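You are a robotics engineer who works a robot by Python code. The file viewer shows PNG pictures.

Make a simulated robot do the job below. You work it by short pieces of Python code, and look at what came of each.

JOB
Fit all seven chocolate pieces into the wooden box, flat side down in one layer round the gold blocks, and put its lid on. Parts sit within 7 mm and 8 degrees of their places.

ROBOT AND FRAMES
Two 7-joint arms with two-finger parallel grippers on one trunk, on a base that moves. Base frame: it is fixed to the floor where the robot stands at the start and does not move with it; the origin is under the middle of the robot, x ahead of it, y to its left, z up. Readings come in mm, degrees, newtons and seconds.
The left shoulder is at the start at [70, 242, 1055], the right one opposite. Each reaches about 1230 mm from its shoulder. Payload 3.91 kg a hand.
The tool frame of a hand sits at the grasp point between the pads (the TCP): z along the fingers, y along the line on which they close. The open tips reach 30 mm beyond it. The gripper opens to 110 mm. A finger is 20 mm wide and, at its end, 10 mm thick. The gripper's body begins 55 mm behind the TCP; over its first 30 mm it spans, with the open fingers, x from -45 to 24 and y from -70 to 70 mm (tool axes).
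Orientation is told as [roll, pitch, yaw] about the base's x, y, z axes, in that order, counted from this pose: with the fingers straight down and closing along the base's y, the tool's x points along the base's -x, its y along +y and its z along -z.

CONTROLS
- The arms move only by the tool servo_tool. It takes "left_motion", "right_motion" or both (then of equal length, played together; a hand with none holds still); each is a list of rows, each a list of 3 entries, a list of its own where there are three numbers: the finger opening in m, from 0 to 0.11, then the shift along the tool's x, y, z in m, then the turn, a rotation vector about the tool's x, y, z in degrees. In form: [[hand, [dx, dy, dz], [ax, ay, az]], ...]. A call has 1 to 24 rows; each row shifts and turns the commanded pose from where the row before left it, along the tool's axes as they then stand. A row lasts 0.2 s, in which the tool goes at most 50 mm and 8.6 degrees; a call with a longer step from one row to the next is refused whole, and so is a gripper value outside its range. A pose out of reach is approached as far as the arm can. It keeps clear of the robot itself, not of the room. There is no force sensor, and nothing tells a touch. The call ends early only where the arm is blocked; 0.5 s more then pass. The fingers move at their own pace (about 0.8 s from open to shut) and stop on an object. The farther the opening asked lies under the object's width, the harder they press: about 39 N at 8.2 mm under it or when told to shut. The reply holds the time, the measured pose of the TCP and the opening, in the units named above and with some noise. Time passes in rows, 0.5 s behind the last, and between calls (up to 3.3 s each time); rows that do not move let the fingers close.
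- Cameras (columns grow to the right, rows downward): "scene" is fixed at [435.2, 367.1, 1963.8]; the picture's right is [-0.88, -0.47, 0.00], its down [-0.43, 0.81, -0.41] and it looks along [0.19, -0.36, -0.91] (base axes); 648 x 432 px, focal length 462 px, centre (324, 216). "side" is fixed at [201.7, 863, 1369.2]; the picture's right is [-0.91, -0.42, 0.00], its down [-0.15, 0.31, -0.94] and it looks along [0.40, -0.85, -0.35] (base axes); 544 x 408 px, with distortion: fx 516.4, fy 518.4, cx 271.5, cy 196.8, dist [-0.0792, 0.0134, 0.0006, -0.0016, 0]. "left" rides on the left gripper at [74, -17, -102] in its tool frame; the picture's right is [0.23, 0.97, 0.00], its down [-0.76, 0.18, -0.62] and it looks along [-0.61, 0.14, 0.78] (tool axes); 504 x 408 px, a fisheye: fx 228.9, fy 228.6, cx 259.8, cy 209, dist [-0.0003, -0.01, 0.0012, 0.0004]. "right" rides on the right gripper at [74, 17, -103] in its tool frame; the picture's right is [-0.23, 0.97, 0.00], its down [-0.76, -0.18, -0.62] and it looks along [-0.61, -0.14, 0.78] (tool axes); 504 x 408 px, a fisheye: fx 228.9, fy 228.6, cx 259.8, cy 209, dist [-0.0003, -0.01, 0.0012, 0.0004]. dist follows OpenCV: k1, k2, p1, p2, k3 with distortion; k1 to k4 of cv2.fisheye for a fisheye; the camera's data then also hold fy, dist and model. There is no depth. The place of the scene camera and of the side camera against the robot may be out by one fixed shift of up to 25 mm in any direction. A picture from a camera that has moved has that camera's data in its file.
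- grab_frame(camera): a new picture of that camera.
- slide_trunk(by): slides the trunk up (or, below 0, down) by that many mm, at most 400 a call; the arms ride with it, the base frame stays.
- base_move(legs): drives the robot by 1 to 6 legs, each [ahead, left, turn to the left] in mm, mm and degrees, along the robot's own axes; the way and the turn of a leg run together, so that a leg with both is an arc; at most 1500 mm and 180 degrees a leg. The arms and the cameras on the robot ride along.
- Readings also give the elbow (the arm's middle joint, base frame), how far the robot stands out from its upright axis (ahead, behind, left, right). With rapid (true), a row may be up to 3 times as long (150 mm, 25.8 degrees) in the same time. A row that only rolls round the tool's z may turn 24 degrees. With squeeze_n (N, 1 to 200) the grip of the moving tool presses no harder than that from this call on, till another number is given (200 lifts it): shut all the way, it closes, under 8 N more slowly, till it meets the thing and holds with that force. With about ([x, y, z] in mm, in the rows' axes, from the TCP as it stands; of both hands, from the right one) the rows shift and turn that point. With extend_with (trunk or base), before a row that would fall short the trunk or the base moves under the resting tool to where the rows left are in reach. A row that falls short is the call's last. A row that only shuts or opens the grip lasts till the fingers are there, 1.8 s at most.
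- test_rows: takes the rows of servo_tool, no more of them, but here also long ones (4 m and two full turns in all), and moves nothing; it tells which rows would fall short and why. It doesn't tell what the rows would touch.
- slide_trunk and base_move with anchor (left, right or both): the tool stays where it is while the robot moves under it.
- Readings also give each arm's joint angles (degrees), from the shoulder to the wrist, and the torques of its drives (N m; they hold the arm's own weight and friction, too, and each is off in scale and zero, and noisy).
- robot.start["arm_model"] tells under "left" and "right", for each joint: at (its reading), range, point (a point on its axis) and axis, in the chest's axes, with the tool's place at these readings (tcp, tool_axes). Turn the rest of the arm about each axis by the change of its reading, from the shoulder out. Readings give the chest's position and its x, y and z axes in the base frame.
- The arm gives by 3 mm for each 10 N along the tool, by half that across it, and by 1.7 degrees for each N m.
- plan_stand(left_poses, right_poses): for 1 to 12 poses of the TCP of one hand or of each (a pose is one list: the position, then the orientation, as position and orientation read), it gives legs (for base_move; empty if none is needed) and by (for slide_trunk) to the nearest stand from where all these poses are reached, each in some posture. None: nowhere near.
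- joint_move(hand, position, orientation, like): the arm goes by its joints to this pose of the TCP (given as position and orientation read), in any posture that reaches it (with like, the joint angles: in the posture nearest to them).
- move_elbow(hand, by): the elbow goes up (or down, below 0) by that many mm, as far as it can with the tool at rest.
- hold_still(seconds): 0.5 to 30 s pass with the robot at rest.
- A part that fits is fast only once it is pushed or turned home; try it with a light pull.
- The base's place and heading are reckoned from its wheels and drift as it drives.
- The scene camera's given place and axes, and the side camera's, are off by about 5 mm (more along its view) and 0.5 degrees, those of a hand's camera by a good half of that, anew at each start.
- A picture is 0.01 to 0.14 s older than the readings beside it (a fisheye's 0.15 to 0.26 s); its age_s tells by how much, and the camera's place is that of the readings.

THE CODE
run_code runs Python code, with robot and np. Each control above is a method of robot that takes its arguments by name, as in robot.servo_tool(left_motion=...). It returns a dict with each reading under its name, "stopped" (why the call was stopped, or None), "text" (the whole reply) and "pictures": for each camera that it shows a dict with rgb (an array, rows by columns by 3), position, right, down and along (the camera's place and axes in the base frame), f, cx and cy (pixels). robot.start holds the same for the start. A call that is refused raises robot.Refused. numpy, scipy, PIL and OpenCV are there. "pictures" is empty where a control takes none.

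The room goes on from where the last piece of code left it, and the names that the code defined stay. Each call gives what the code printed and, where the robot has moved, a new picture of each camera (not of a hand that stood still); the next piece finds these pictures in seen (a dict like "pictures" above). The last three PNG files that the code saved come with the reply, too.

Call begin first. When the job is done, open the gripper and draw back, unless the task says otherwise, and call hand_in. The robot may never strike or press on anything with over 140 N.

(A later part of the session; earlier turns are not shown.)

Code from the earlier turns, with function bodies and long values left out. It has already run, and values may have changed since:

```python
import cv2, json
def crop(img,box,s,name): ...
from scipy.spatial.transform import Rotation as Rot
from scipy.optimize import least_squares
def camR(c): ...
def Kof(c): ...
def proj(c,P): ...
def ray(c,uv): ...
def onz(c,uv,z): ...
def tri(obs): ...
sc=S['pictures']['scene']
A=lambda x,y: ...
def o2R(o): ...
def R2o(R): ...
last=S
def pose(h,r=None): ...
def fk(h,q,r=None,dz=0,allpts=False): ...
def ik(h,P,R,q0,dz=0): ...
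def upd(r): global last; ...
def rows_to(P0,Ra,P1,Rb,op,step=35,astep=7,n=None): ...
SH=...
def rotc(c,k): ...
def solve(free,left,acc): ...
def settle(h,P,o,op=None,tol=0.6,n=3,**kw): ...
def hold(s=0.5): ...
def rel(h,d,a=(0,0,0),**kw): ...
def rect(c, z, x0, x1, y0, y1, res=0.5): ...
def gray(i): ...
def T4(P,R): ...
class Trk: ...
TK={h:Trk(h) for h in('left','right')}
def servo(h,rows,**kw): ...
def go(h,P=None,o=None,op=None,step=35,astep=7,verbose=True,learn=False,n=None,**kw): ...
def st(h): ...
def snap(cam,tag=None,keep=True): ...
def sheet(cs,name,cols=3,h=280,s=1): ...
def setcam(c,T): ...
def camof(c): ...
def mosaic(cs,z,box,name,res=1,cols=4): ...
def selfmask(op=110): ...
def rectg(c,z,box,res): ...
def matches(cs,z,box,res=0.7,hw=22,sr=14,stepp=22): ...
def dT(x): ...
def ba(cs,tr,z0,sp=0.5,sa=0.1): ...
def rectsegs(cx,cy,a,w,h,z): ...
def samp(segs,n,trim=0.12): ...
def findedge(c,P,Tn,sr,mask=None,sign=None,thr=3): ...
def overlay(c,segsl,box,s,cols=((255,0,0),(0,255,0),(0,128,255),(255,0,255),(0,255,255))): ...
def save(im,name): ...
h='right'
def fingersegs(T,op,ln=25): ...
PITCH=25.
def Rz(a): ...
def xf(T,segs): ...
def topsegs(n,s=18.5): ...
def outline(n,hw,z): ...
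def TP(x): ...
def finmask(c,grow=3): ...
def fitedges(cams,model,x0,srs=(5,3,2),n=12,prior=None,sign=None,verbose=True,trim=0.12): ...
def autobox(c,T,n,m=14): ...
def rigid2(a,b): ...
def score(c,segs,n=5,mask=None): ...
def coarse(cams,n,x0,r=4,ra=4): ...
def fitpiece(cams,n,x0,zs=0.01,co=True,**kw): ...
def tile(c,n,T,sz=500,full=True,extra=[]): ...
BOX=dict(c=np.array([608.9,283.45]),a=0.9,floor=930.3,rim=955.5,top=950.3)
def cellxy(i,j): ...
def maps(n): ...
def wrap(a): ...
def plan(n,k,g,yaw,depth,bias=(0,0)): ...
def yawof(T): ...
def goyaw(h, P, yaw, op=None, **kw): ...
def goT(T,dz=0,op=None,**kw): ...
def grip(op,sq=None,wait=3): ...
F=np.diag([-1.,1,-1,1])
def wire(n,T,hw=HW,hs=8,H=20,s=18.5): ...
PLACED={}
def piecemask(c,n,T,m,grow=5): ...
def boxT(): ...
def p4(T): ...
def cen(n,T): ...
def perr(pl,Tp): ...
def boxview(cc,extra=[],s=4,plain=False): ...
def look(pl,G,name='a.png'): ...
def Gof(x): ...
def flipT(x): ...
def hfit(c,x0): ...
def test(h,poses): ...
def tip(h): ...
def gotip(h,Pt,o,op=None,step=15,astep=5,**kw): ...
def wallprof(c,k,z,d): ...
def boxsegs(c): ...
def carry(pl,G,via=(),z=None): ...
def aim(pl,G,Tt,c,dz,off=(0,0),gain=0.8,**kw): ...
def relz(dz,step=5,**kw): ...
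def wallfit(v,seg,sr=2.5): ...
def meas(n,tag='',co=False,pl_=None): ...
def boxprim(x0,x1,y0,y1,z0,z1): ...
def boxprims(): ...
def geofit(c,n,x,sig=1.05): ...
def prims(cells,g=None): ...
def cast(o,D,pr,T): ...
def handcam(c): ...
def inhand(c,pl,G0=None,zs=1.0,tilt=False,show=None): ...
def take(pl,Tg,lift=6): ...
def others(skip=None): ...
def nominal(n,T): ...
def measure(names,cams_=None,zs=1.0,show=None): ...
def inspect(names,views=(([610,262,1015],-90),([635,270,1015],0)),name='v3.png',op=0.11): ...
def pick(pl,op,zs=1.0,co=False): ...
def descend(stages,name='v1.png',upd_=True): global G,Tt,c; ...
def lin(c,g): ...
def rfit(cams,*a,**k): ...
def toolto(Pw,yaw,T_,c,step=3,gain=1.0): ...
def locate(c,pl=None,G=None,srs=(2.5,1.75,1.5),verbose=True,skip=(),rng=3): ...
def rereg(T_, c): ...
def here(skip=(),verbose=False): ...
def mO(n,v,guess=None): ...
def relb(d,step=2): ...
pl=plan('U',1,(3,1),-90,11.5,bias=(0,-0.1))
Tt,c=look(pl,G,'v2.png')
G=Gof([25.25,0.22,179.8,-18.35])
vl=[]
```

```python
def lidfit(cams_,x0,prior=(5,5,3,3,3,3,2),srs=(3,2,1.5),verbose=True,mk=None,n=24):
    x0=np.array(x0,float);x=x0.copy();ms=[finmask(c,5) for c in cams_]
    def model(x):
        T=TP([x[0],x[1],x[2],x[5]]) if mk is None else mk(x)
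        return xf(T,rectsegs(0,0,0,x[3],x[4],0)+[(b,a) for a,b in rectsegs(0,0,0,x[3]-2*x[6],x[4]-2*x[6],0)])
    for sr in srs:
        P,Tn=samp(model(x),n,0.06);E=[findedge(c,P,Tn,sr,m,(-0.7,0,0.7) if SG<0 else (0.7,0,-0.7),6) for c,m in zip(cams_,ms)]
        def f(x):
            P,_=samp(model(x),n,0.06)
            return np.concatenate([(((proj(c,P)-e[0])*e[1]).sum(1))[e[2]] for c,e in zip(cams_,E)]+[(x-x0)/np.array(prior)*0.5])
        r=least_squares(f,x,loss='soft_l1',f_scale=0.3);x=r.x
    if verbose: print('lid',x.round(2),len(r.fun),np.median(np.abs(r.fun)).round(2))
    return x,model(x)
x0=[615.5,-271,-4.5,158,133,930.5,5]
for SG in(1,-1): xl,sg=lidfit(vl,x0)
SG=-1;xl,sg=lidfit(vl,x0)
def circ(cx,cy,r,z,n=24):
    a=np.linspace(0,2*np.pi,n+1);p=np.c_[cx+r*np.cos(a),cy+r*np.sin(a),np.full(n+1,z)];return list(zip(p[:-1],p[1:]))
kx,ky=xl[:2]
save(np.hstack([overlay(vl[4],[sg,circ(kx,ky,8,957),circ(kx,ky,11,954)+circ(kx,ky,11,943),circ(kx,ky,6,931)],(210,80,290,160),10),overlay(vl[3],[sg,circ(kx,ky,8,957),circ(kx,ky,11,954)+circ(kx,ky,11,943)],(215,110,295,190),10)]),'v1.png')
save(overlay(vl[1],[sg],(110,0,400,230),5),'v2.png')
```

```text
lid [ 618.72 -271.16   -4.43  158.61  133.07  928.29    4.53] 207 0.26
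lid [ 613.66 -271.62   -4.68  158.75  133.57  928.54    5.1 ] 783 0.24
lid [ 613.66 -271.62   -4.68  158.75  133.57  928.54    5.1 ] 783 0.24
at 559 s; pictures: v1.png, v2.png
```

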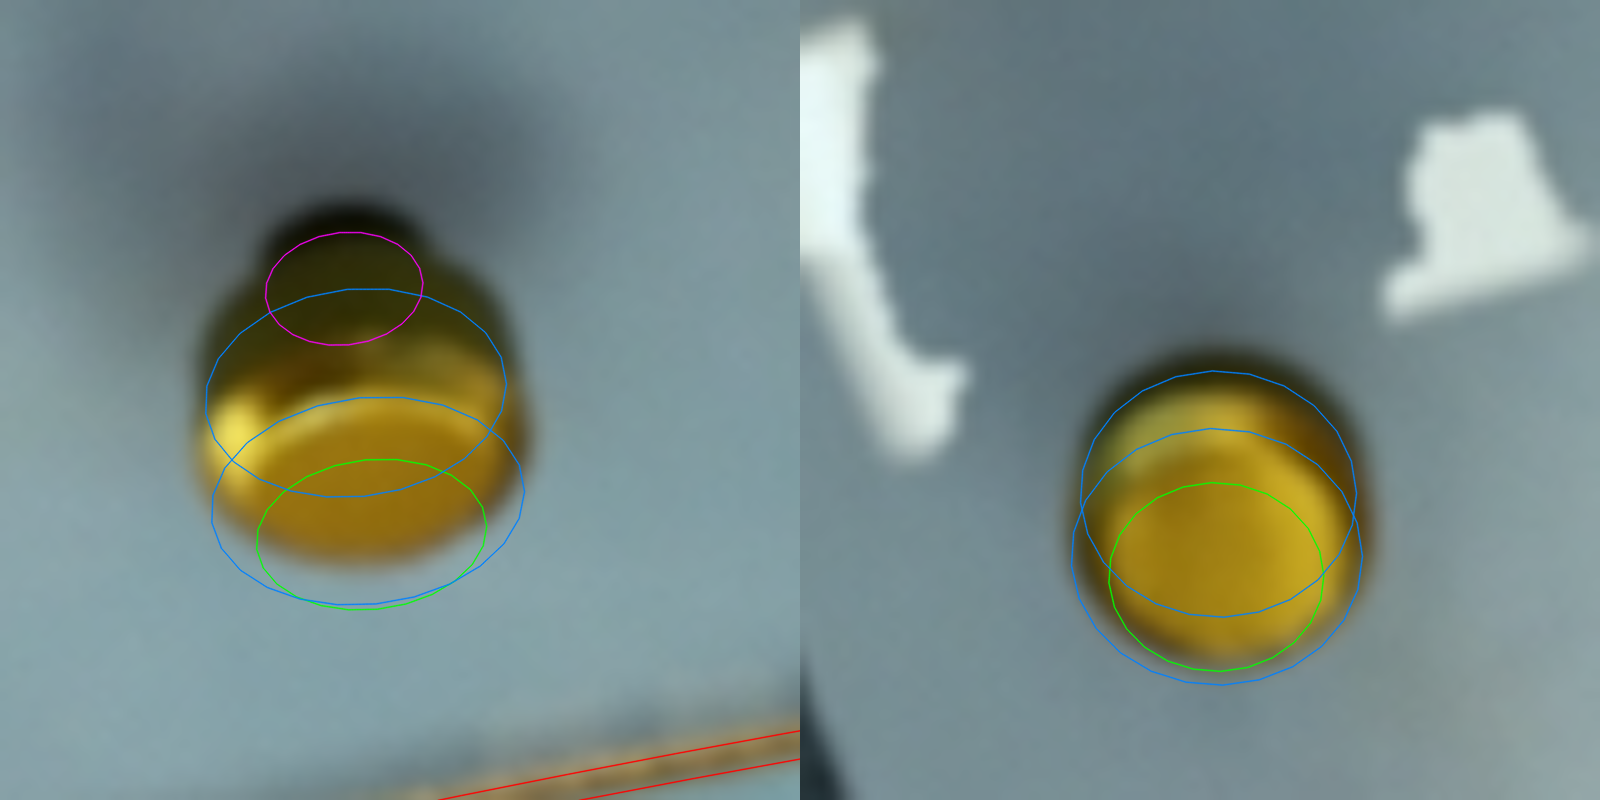

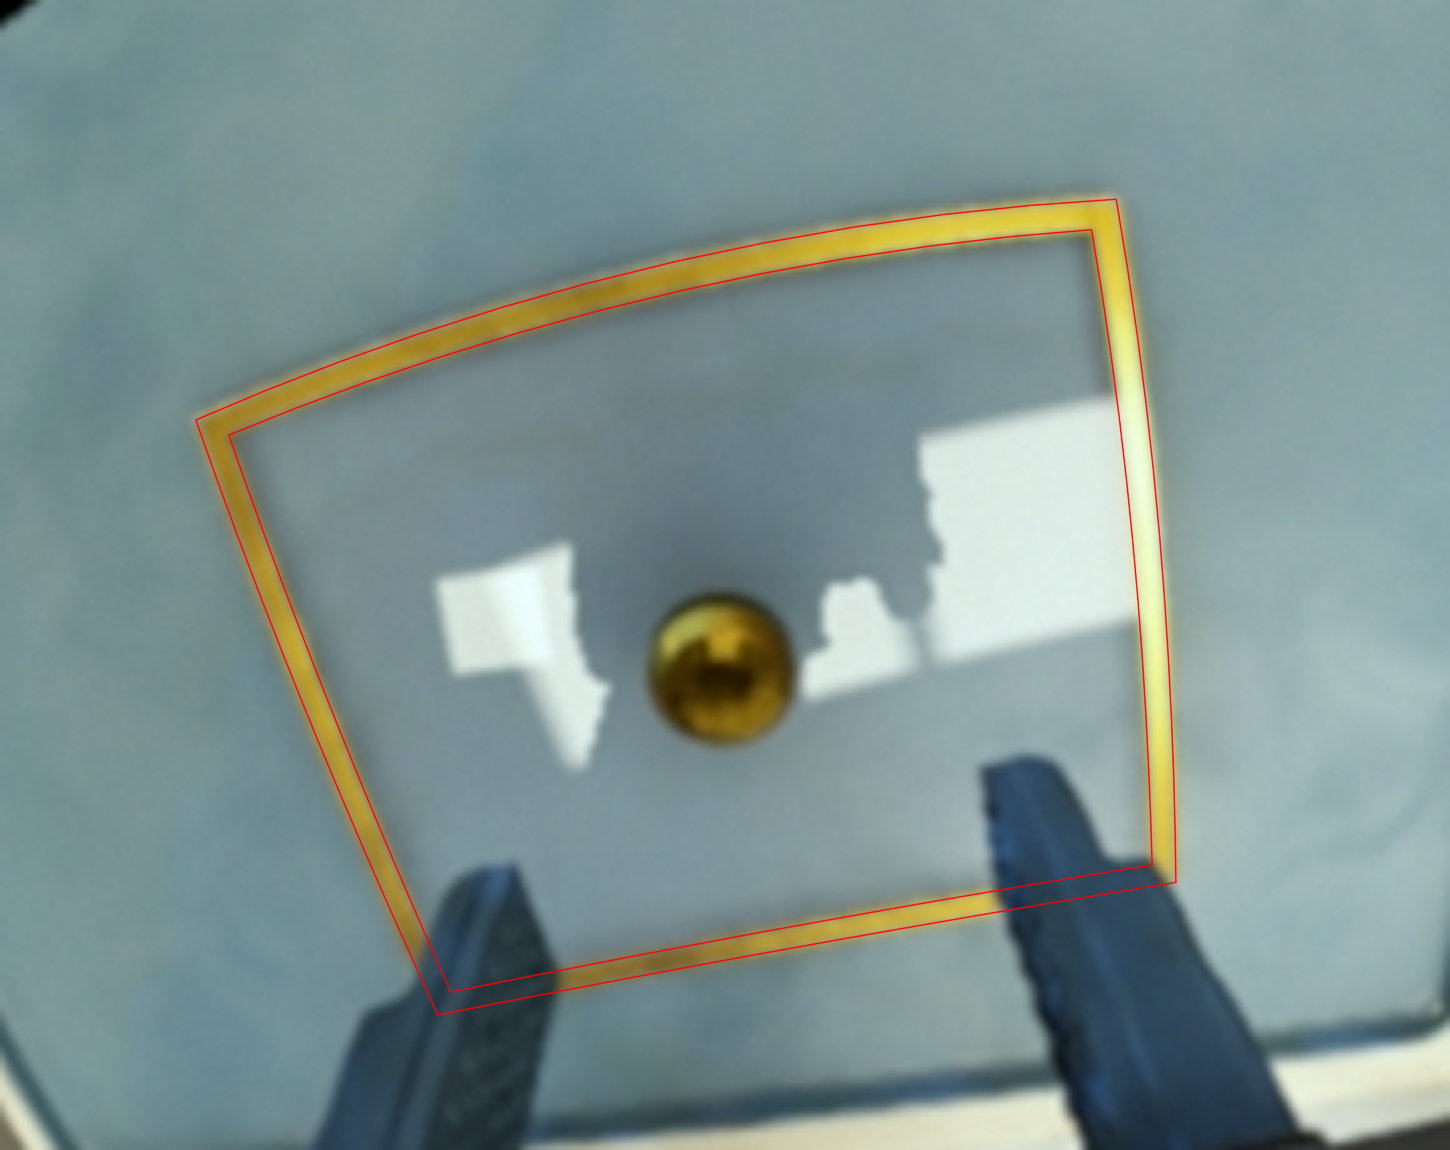

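```python
yl=xl[2]-90
goyaw(h,[xl[0],xl[1],1005],yl,op=0.045,learn=True)
goyaw(h,[xl[0],xl[1],988],yl,step=8,learn=True);hold();v=camof(snap(h,'lid'))
x,sg=lidfit([v],xl,prior=(5,5,3,.02,.02,0.7,.02))
Pl=np.array([x[0],x[1],x[5]+7+30]);yl=x[2]-90
goyaw(h,Pl,yl,step=6);hold();c=snap(h,'lid')
xh0=np.array([0,0,90,xl[3],xl[4],-37,xl[6]])
xh,sg=lidfit([handcam(c)],xh0,prior=(5,5,3,.02,.02,1.5,.02))
grip(0.0,None,4);st(h)
goyaw(h,Pl+[0,0,6],yl,step=3);hold(2);c=snap(h,'lid');print(last['right_opening'])
xh,sg=lidfit([handcam(c)],xh,prior=(5,5,3,.02,.02,1.5,.02))
mkl=lambda y:T4([y[0],y[1],y[5]],Rot.from_rotvec([y[7],y[8],0],degrees=True).as_matrix()@Rz(y[2]))
xh2,sg=lidfit([handcam(c)],np.r_[xh,0,0],prior=(5,5,3,.02,.02,1.5,.02,3,3),mk=mkl)
save(overlay(handcam(c),[sg],(80,0,430,270),4),'v1.png')
```

```text
right cmd [ 613.7 -271.6 1004.9] [  0.   -0.  -94.7] err [ 0.3 -0.1 -1.4] [-0.2 -0.1  0.1] op 44.9 [86, 62, -87, 127, -92, 91, -21]
right cmd [ 613.7 -271.6  987.9] [  0.   -0.  -94.7] err [ 0.4 -1.  -1.1] [-0.2 -0.1  0.2] op 44.9 [85, 62, -87, 126, -93, 90, -21]
lid [ 613.66 -271.73   -4.76  158.75  133.57  929.55    5.1 ] 159 0.15
right cmd [ 613.7 -271.7  966.5] [  0.   -0.  -94.8] err [0.1 0.7 0.4] [-0.2 -0.1  0.3] op 44.9 [83, 62, -88, 126, -95, 89, -22]
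lid [  0.16   0.37  89.86 158.75 133.57 -37.63   5.09] 160 0.17
right cmd [ 613.7 -271.7  966.5] [  0.   -0.  -94.8] err [0.4 0.9 0.3] [-0.2  0.   0.3] op 23.0 [83, 62, -88, 126, -95, 89, -22]
right cmd [ 613.7 -271.7  972.5] [  0.   -0.  -94.8] err [ 0.6  0.1 -1.7] [-0.2  0.   0.3] op 23.0 [84, 62, -87, 126, -95, 89, -22]
23.0
lid [  0.27   0.42  89.87 158.75 133.56 -37.51   5.08] 164 0.2
lid [  0.29   0.41  89.87 158.75 133.57 -37.47   5.07   0.02   0.23] 166 0.19
at 570 s; pictures: scene, right, side, v1.png
```

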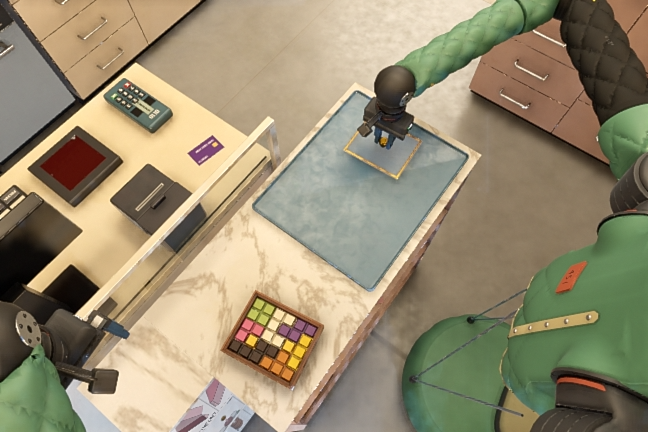

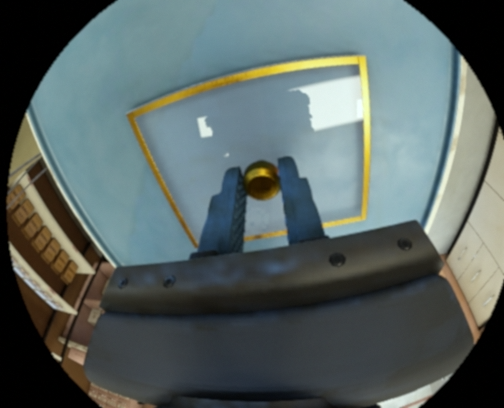

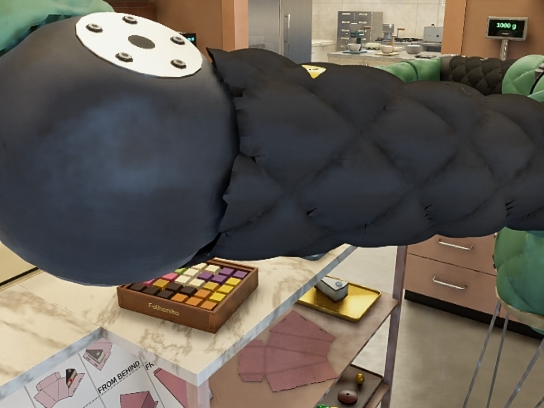

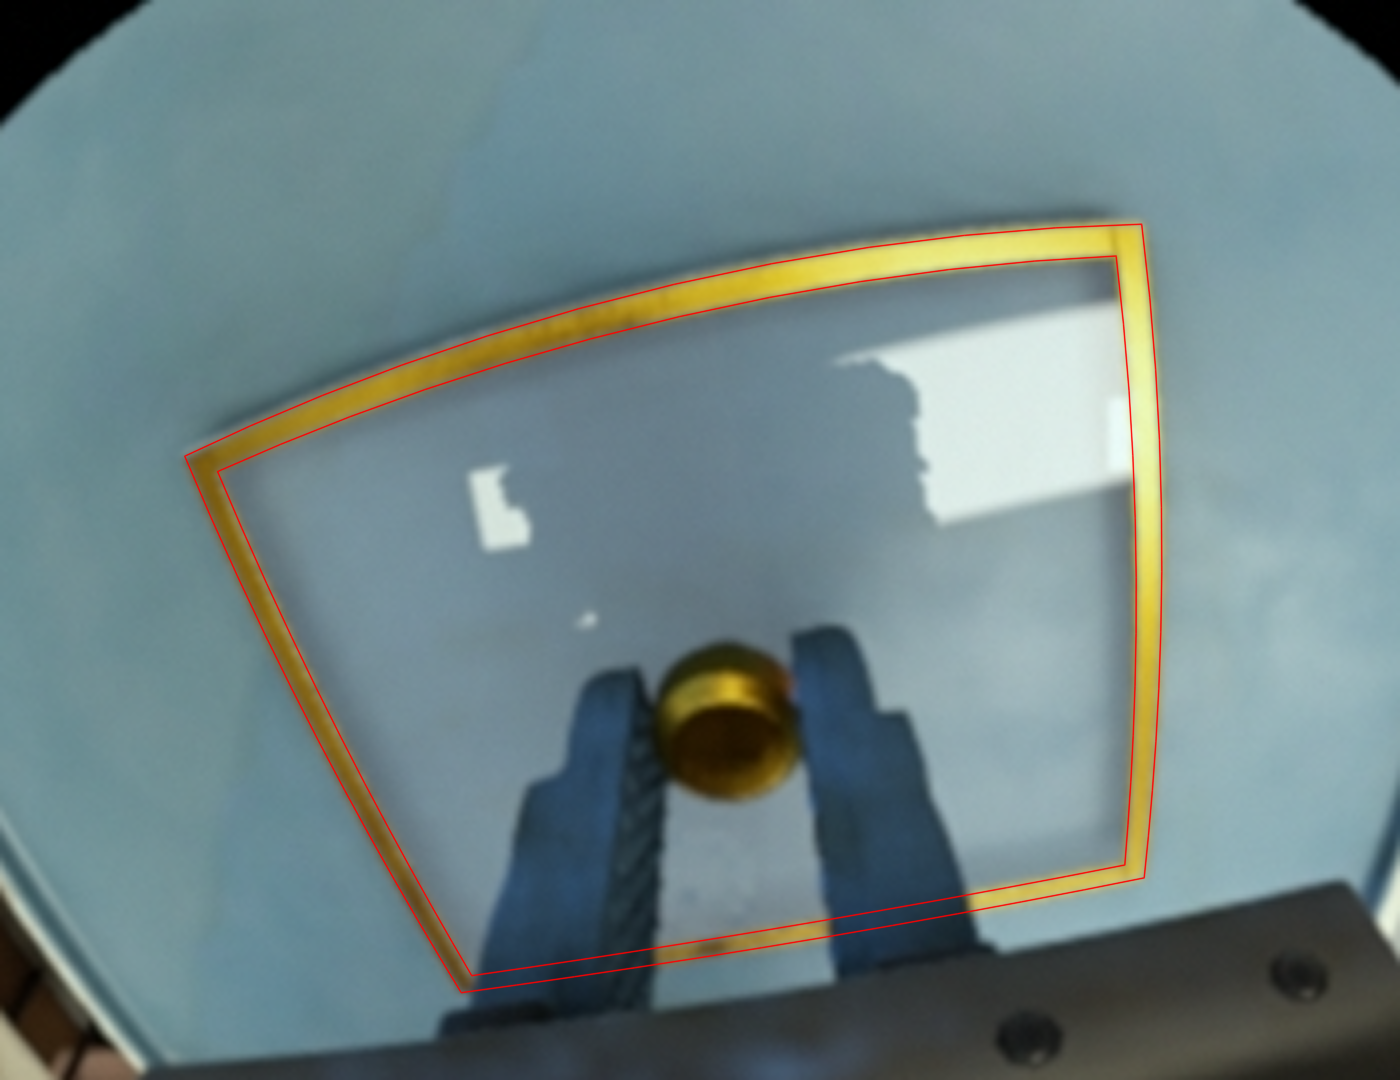

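```python
Gl=Gof([xh[0],xh[1],xh[2],xh[5]])
Tl=TP([*BOX['c'],BOX['a'],952.1+3.0]);Tw=Tl@Gl;print(Tw[:3,3],yawof(Tw))
_finmask=finmask;LIDMASK=[None]
def finmask(c,grow=3):
    m=_finmask(c,grow)
    if LIDMASK[0] is not None: m=m&LIDMASK[0]
    return m
def mklidmask(c):
    cc=handcam(c);m=np.full((408,504),255,np.uint8);T=F@np.linalg.inv(Gl)
    for w in np.arange(0,5.2,0.5):
        uv=proj(cc,samp(xf(T,rectsegs(0,0,0,158.7-2*w,133.6-2*w,0)),20,0)[0]);cv2.polylines(m,[np.round(uv).astype(np.int32)],True,0,5)
    cv2.circle(m,(262,180),24,0,-1);return m
def looklid(name='v1.png'):
    global Gl
    hold();c=snap(h,'lidbox');LIDMASK[0]=mklidmask(c);T_,v=locate(c);LIDMASK[0]=None
    Tp=T_@np.linalg.inv(Gl);print('lid error',Tp[:3,3]-Tl[:3,3],round(p4(Tp)[2]-p4(Tl)[2],2),last['right_opening'])
    save(boxview(v,[xf(Tp,rectsegs(0,0,0,158.7,133.6,0))],s=4.5),name);return T_,c
goyaw(h,[Pl[0],Pl[1],1010],yl,step=8)
for f_ in(0.33,0.66,1):
    goyaw(h,[*(Pl[:2]+(Tw[:2,3]-Pl[:2])*f_),1010],yl+(yawof(Tw)-yl)*f_,step=16,learn=True)
    assert abs(last['right_opening']-23)<0.8
T_,c=looklid()
xh1,sg=lidfit([handcam(c)],xh,prior=(5,5,3,.02,.02,1.5,.02),srs=(2,1.5))
```

```text
[610.1  283.07 992.61] -88.61028586639566
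right cmd [ 613.7 -271.7 1010. ] [  0.   -0.  -94.8] err [-0.7 -0.3 -1.8] [-0.2  0.   0.3] op 23.0 [86, 62, -86, 127, -91, 92, -21]
right cmd [ 612.5  -88.6 1010. ] [ -0.    0.  -92.7] err [ 0.   0.3 -0.8] [-0.2  0.1  0. ] op 23.0 [86, 42, -86, 124, -92, 92, -6]
right cmd [ 611.2   94.4 1010. ] [  0.    0.  -90.7] err [-1.7 -1.  -1.6] [0.3 0.1 0.2] op 23.0 [87, 22, -87, 115, -92, 93, 3]
right cmd [ 610.2  283.  1009.8] [  0.    0.  -88.6] err [-0.1 -1.1 -1.9] [ 0.3 -0.1 -0.1] op 23.0 [88, 2, -88, 98, -92, 92, 4]
locate [-0.98 -1.06 -1.71  0.01 -0.02 -0.03] [9, 0, 39, 176] med 0.16
lid error [-0.81 -1.14 15.5 ] -0.04 23.0
lid [  0.5    0.44  89.86 158.75 133.56 -37.97   4.85] 164 0.14
at 581 s; pictures: scene, right, side, v1.png
```

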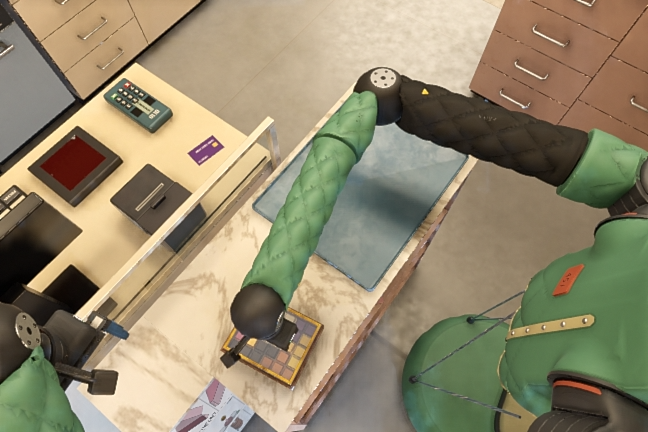

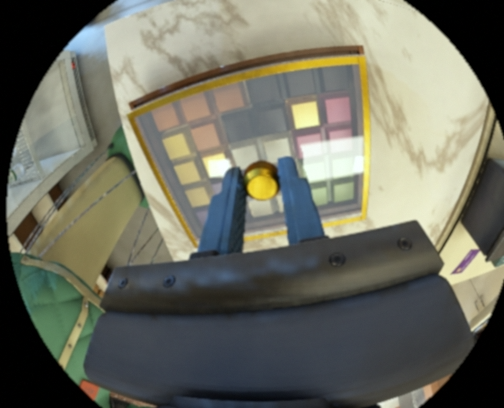

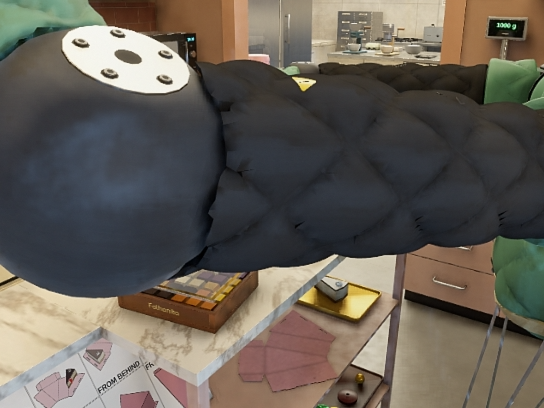

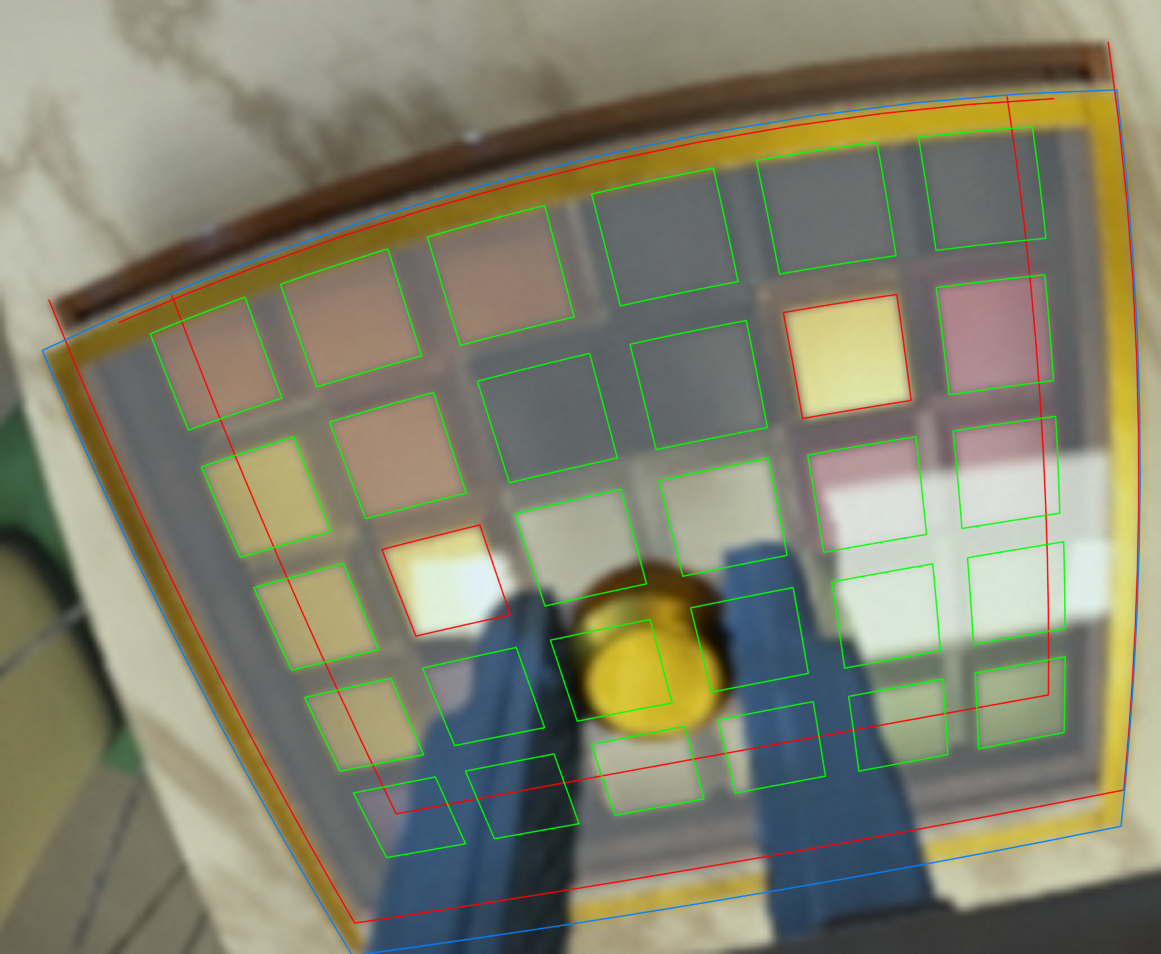

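```python
Gl=Gof([0.4,0.43,89.87,-37.7]);Tw=Tl@Gl
def aimlid(dz,gain=0.8,step=3):
    global T_,c
    Tc0=TK[h].T0@c['C'];d=Tw[:3,3]+[0,0,dz]-T_[:3,3];d[:2]*=gain
    goyaw(h,Tc0[:3,3]+d,yawof(Tc0)+0.7*((yawof(Tw)-yawof(T_)+180)%360-180),step=step)
    T_,c=looklid()
aimlid(7);aimlid(3.5);aimlid(0.5,0.6,2)
for i in range(2):
    relz(-1.3,step=1.3);T_,c=looklid();print(last['right_joint torques'])
xh1,sg=lidfit([handcam(c)],np.r_[xh,0,0],prior=(5,5,3,.02,.02,1.5,.02,3,3),mk=mkl,srs=(2,1.5))
```

```text
right cmd [ 610.9  284.  1001.5] [  0.    0.  -88.6] err [-0.3 -0.6 -0.8] [ 0.2 -0.2 -0. ] op 23.0 [88, 2, -88, 98, -92, 92, 4]
locate [-1.19 -1.25 -1.36  0.04 -0.09  0.03] [4, 0, 40, 165] med 0.14
lid error [-0.31 -0.42  7.35] 0.05 23.0
right cmd [611.2 284.4 997.7] [  0.    0.  -88.6] err [-0.7 -0.2 -1.7] [ 0.2 -0.1 -0.1] op 23.0 [88, 2, -88, 98, -93, 92, 4]
locate [-1.42 -1.13 -1.05  0.07 -0.   -0.01] [49, 0, 34, 168] med 0.13
lid error [-0.3   0.08  3.81] -0.03 23.0
right cmd [611.4 284.3 994.4] [  0.    0.  -88.6] err [-1.4 -0.6 -0.2] [ 0.2 -0.1  0.1] op 23.0 [88, 2, -88, 98, -93, 91, 4]
locate [-1.37 -1.37 -0.44  0.1   0.03 -0.09] [58, 0, 36, 171] med 0.15
lid error [-0.1  -0.16  1.11] -0.09 23.0
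right cmd [611.4 284.3 993.1] [  0.    0.  -88.6] err [ 0.6 -0.7  0.7] [-0.2 -0.1 -0.1] op 23.0 [88, 2, -88, 97, -93, 92, 4]
locate [-0.75 -1.27  0.25 -0.09  0.05 -0.04] [60, 0, 34, 168] med 0.16
lid error [ 0.51 -0.19  0.5 ] -0.04 23.0
[51.11, -1.96, 29.18, 1.87, 0.59, -0.34, 0.17]
right cmd [611.4 284.3 991.8] [  0.    0.  -88.6] err [ 0.1 -0.8  2. ] [-0.2 -0.1 -0.1] op 23.0 [88, 2, -88, 98, -93, 92, 4]
locate [-0.93 -1.3   1.52 -0.07  0.06 -0.06] [59, 0, 34, 171] med 0.14
lid error [ 0.32 -0.21  0.47] -0.06 23.0
[49.67, -2.13, 27.53, 1.88, 0.99, -0.24, 0.2]
lid [  0.42   0.33  89.86 158.75 133.56 -37.62   4.97   0.04   0.04] 166 0.14
at 588 s; pictures: scene, right, side, v1.png
```

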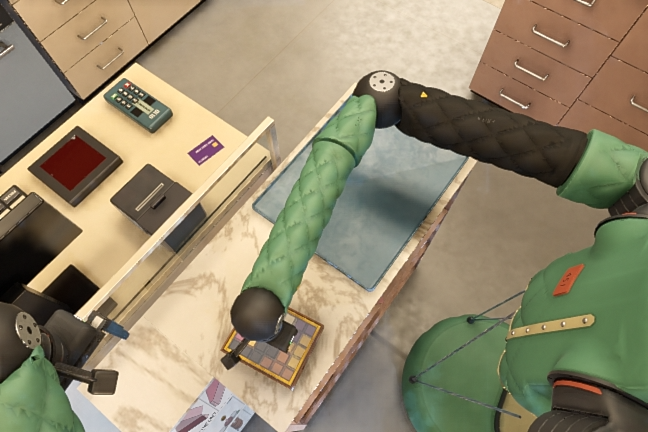

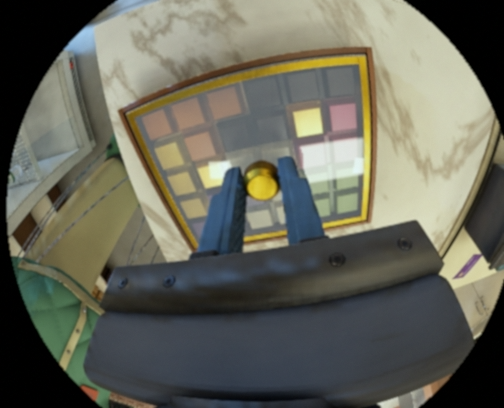

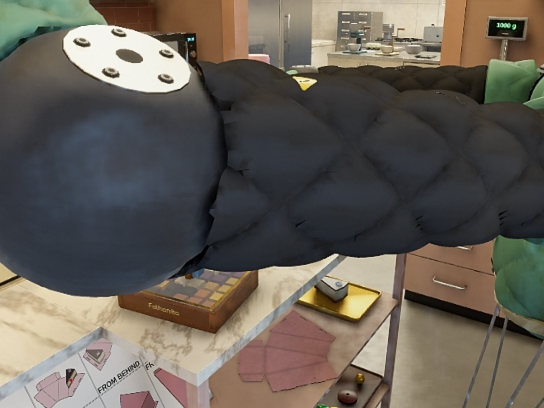

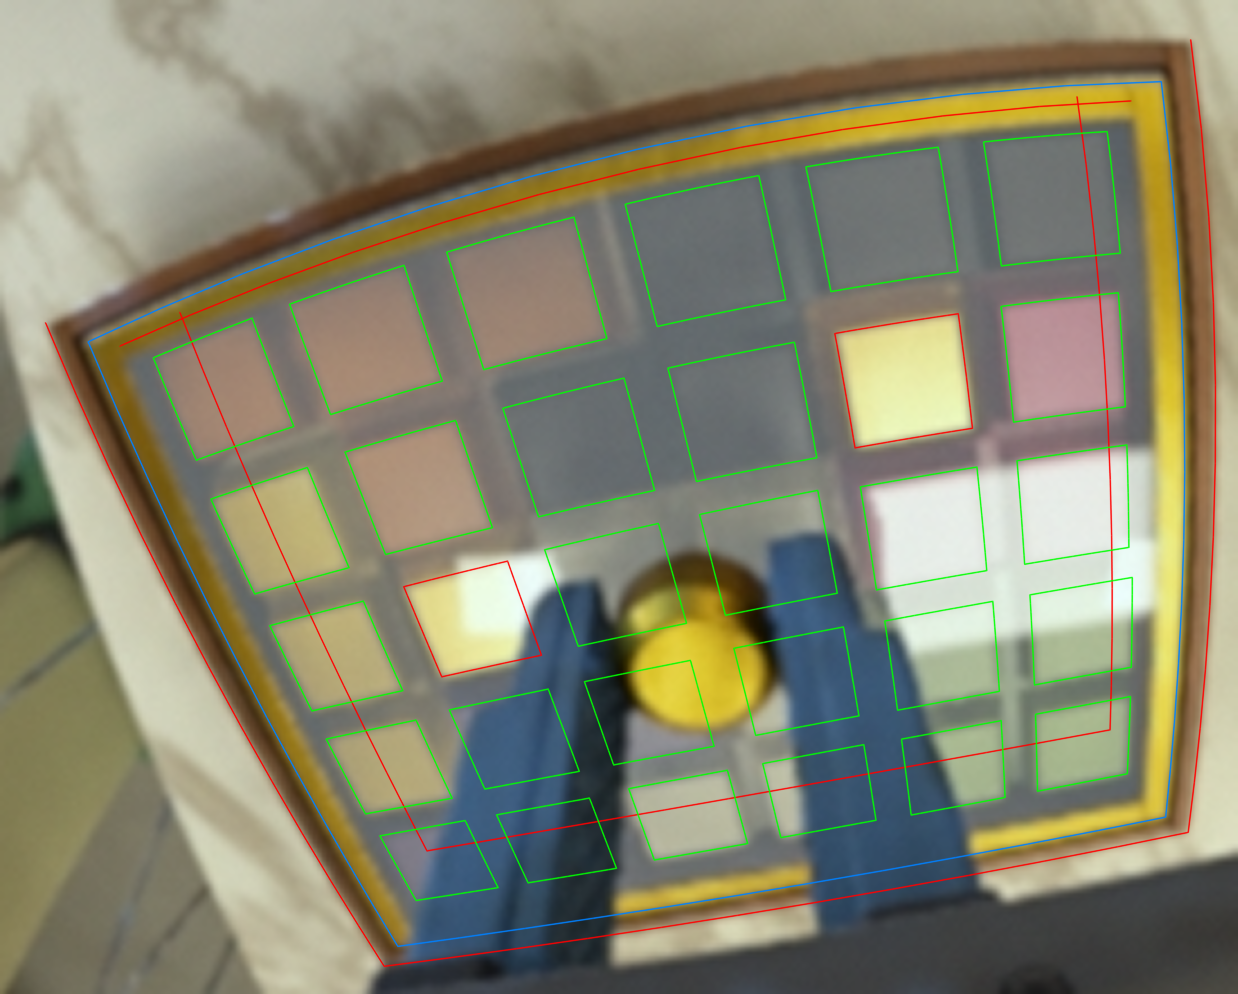

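```python
relz(-5,step=1.3);T_,c=looklid()
relz(6.3,step=1.6);T_,c=looklid()
grip(0.045,None,3);relz(25,step=5);relz(20,step=8)
vs=[]
for P,y in[([610,262,1035],-90),([590,285,1035],-180),([640,270,1035],0)]:
    goyaw(h,P,y,op=0.11,learn=True);hold();c=snap(h,'final');T_,v=locate(c);vs.append(v)
x,sg=lidfit(vs,np.r_[BOX['c'],BOX['a'],xl[3],xl[4],955.6,5,0,0],prior=(5,5,3,.02,.02,3,.02,3,3),mk=mkl,srs=(2,1.5));print('box',BOX)
save(np.hstack([rect(v,955.5,515,705,200,365,res=0.3) for v in vs]),'v2.png')
```

```text
right cmd [611.4 284.3 986.8] [  0.    0.  -88.6] err [-1.3 -0.   7.3] [-0.2 -0.1 -0.1] op 23.0 [88, 2, -89, 97, -93, 92, 4]
locate [-1.08 -1.73  5.29 -0.05 -0.45  0.04] [34, 0, 29, 118] med 0.22
lid error [ 0.51 -0.63 -0.75] 0.04 23.0
right cmd [611.4 284.3 993.1] [  0.    0.  -88.6] err [-1.6  0.2  1. ] [-0.2 -0.1 -0.1] op 23.0 [88, 2, -88, 98, -93, 92, 4]
locate [-1.54 -1.18  0.19 -0.06  0.05 -0.03] [59, 0, 33, 169] med 0.14
lid error [-0.28 -0.08  0.45] -0.02 23.0
right cmd [ 611.4  284.3 1018.1] [  0.    0.  -88.6] err [-0.9 -1.6 -0.2] [-0.2 -0.1 -0.1] op 44.8 [89, 2, -87, 98, -91, 93, 4]
right cmd [ 611.4  284.3 1038.1] [  0.    0.  -88.6] err [-1.  -1.6  0.7] [-0.2 -0.1 -0.1] op 44.8 [90, 2, -86, 98, -90, 94, 4]
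right cmd [ 609.8  262.  1035. ] [  0.  -0. -90.] err [-1.4  0.1  0.5] [-0.1 -0.1  0.2] op 109.9 [90, 4, -86, 100, -90, 94, 6]
locate [-0.88 -0.7  -0.14 -0.17  0.12  0.12] [96, 0, 48, 274] med 0.16
right cmd [ 589.8  284.9 1034.8] [   0.    0. -180.] err [-0.7 -0.5 -0.4] [-0.1 -0.1 -0. ] op 109.9 [90, 2, -86, 100, -90, 94, 98]
locate [-0.28 -1.01  0.04  0.04  0.2  -0.06] [111, 0, 48, 287] med 0.17
right cmd [ 639.9  269.9 1034.9] [-0. -0.  0.] err [ 0.3 -0.3  0.1] [-0.3  0.  -0.1] op 109.9 [90, 3, -87, 96, -90, 93, -88]
locate [ 0.53 -1.05 -0.09 -0.3   0.06 -0.27] [98, 0, 48, 288] med 0.16
lid [610.19 283.02   1.21 158.69 133.56 955.84   4.98   0.18   0.16] 536 0.17
box {'c': array([610.52, 282.8 ]), 'a': np.float64(1.2621957770895107), 'floor': 930.3, 'rim': 955.5, 'top': 950.3}
at 606 s; pictures: scene, right, side, v1.png, v2.png
```

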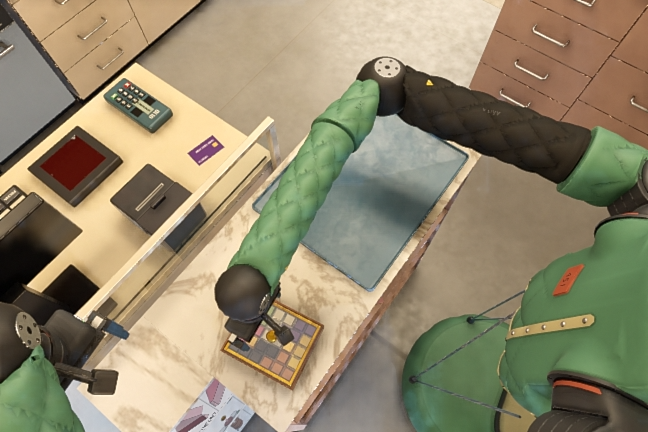

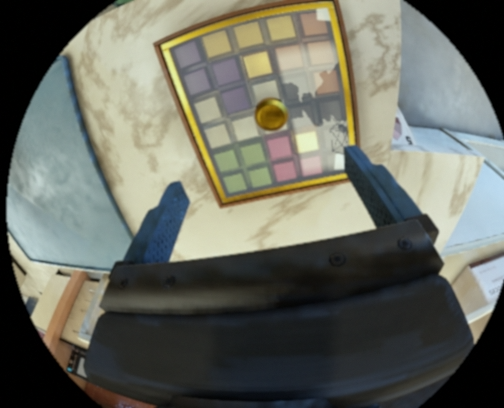

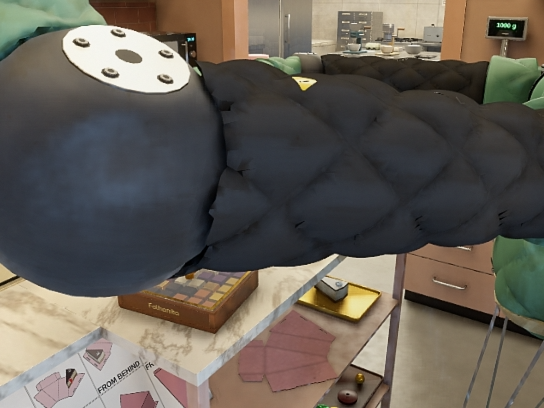

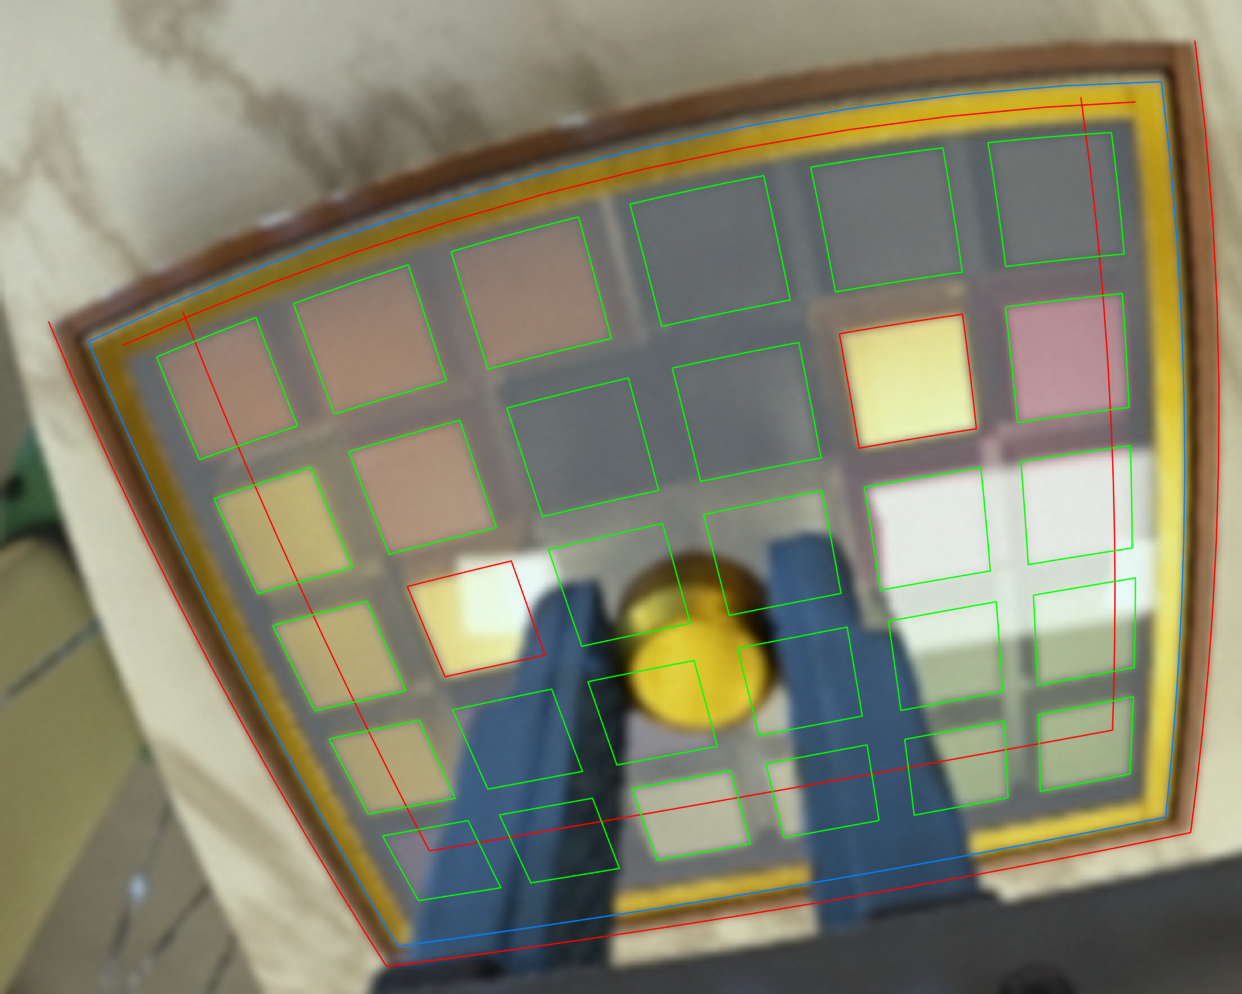

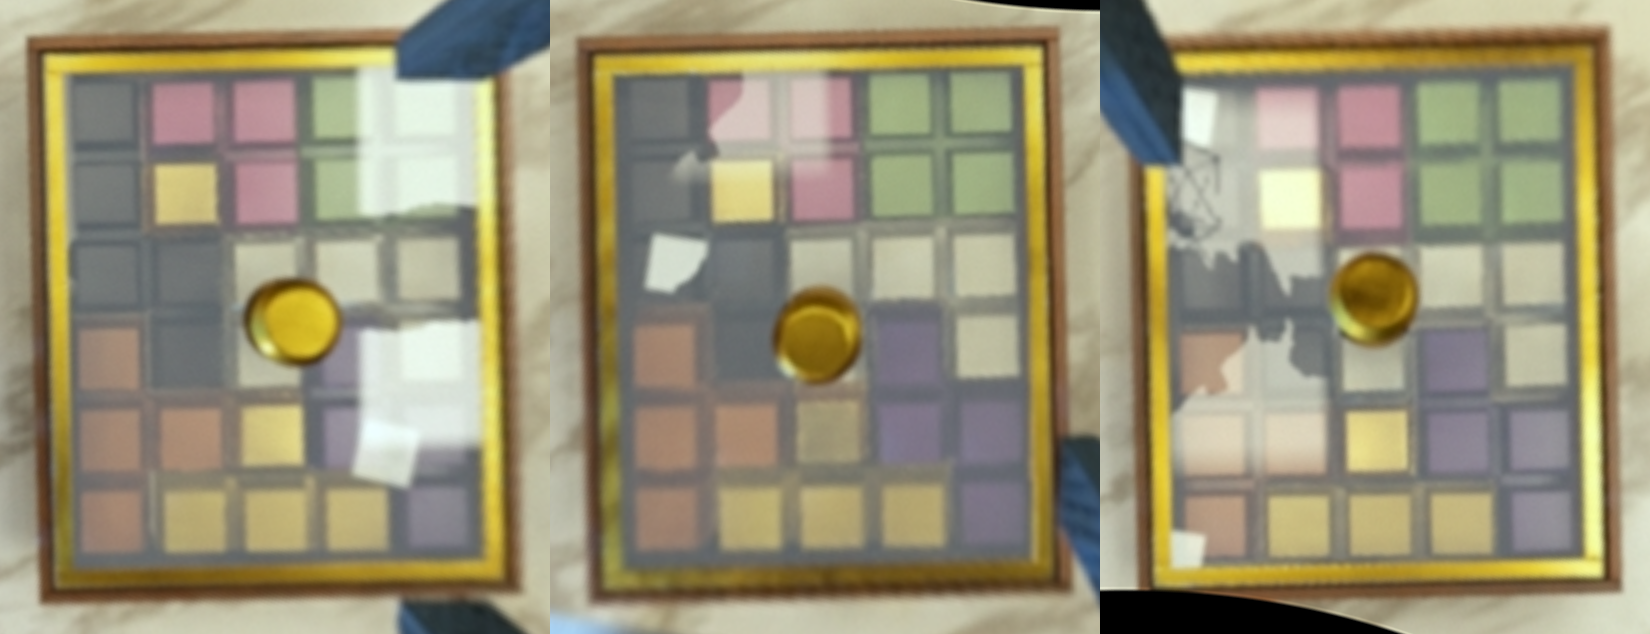

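```python
goyaw(h,[640,200,1170],0,op=0.11)
goyaw(h,[680,-300,1260],0)
hold(2);s2=snap('scene');s3=snap('side')
save(cv2.resize(np.hstack([sc['rgb'][60:420,0:500],s2['rgb'][60:420,0:500]]),None,fx=1.8,fy=1.8,interpolation=cv2.INTER_CUBIC),'v1.png')
crop(s3['rgb'],(100,230,290,350),6,'v2.png')
```

```text
right cmd [ 640.  200. 1170.] [-0.  0.  0.] err [ 0.5 -0.8  0.1] [-0.2  0.  -0.2] op 109.9 [97, 10, -80, 100, -82, 100, -88]
right cmd [ 680. -300. 1260.] [-0.  0.  0.] err [-2.1  0.6 -0.5] [-0.2  0.  -0.2] op 109.9 [108, 58, -84, 111, -73, 106, -123]
at 614 s; pictures: scene, right, side, v1.png, v2.png
```

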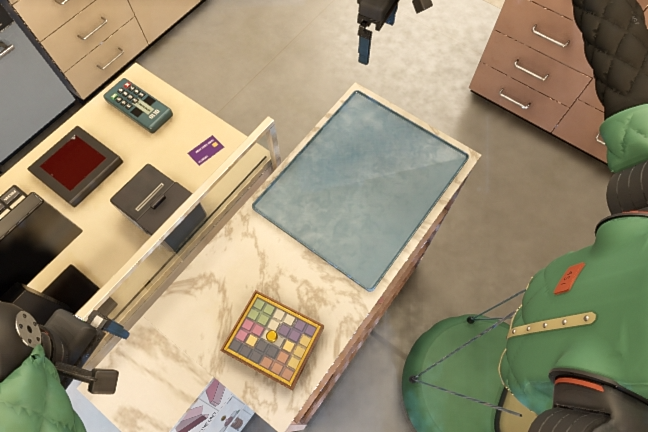

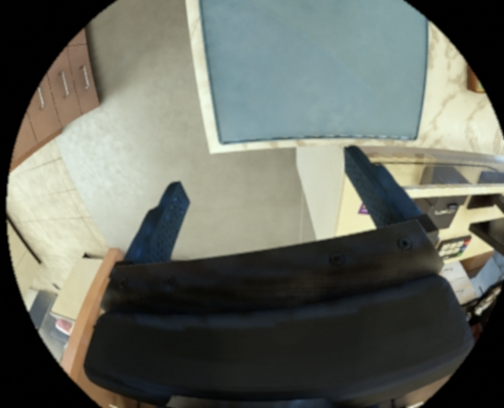

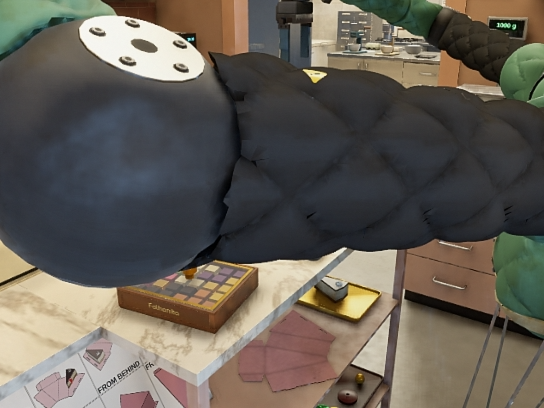

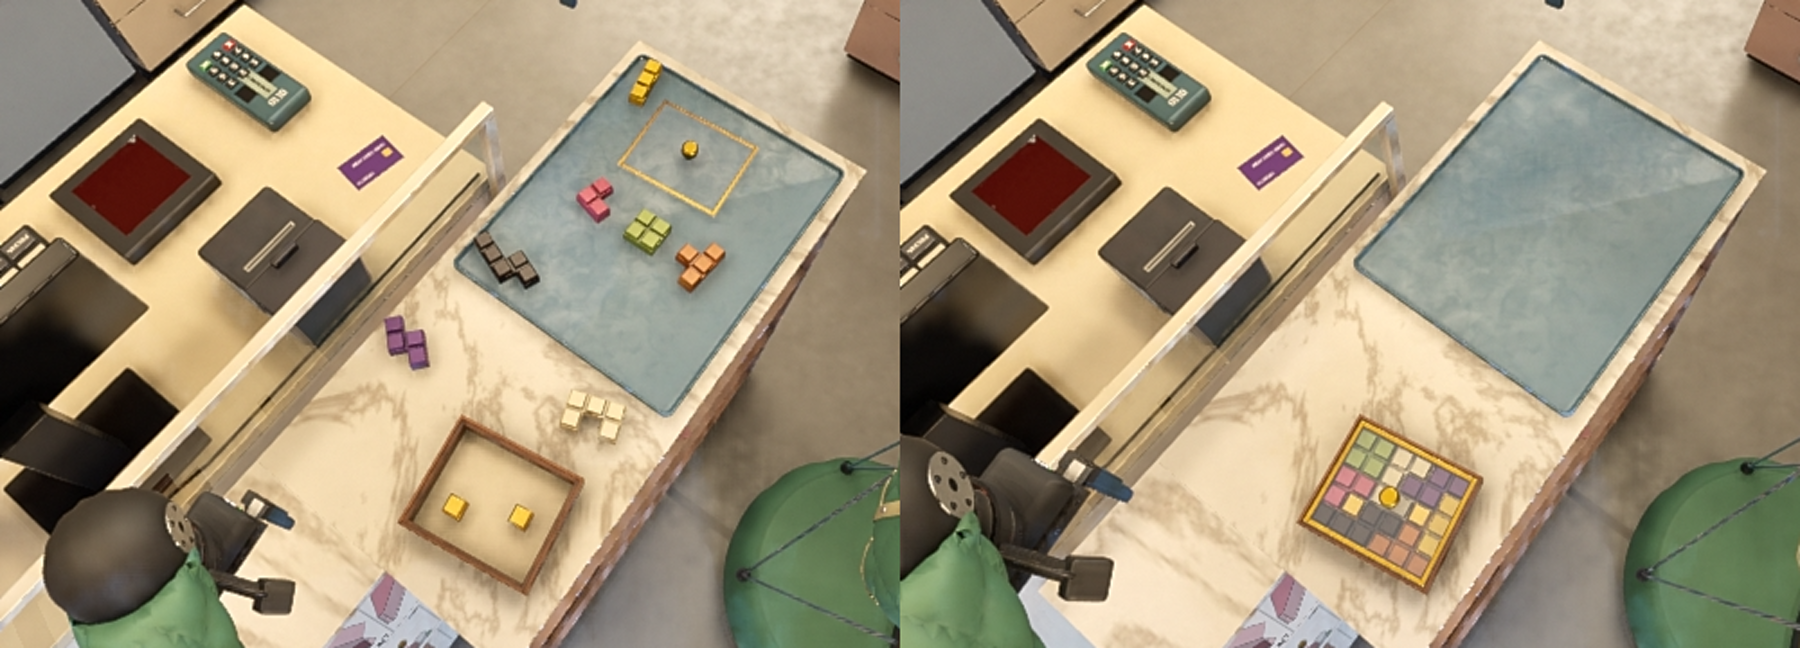

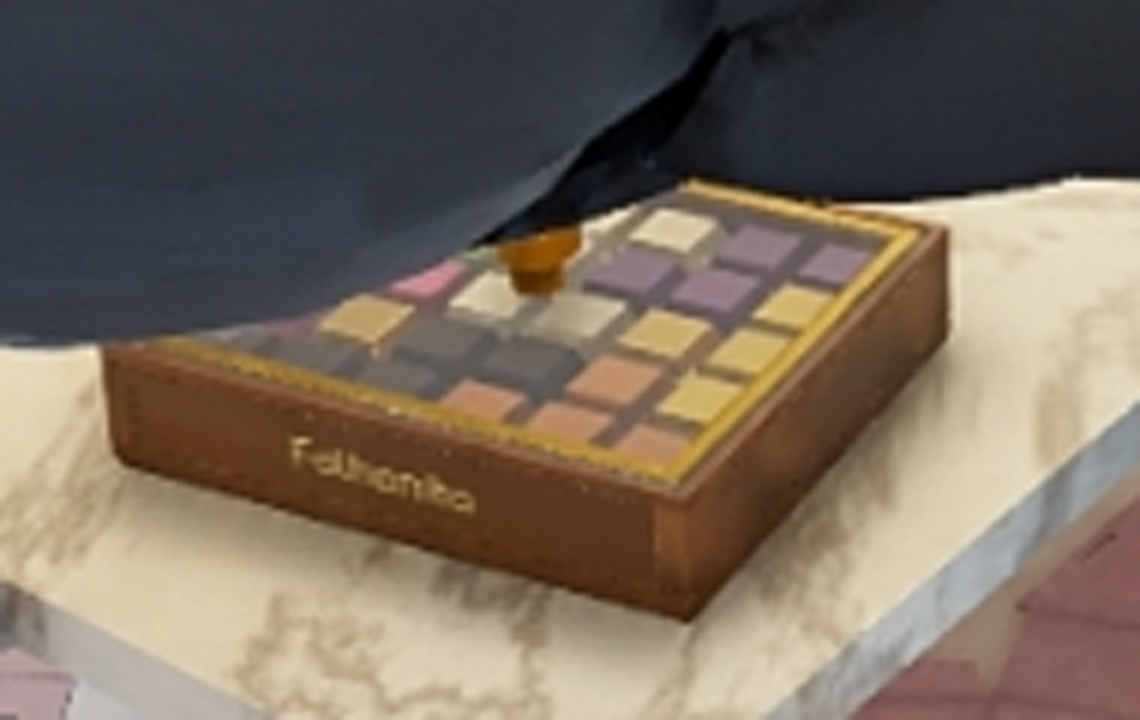

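Request:
hand_in()

```text
Handed in.
```

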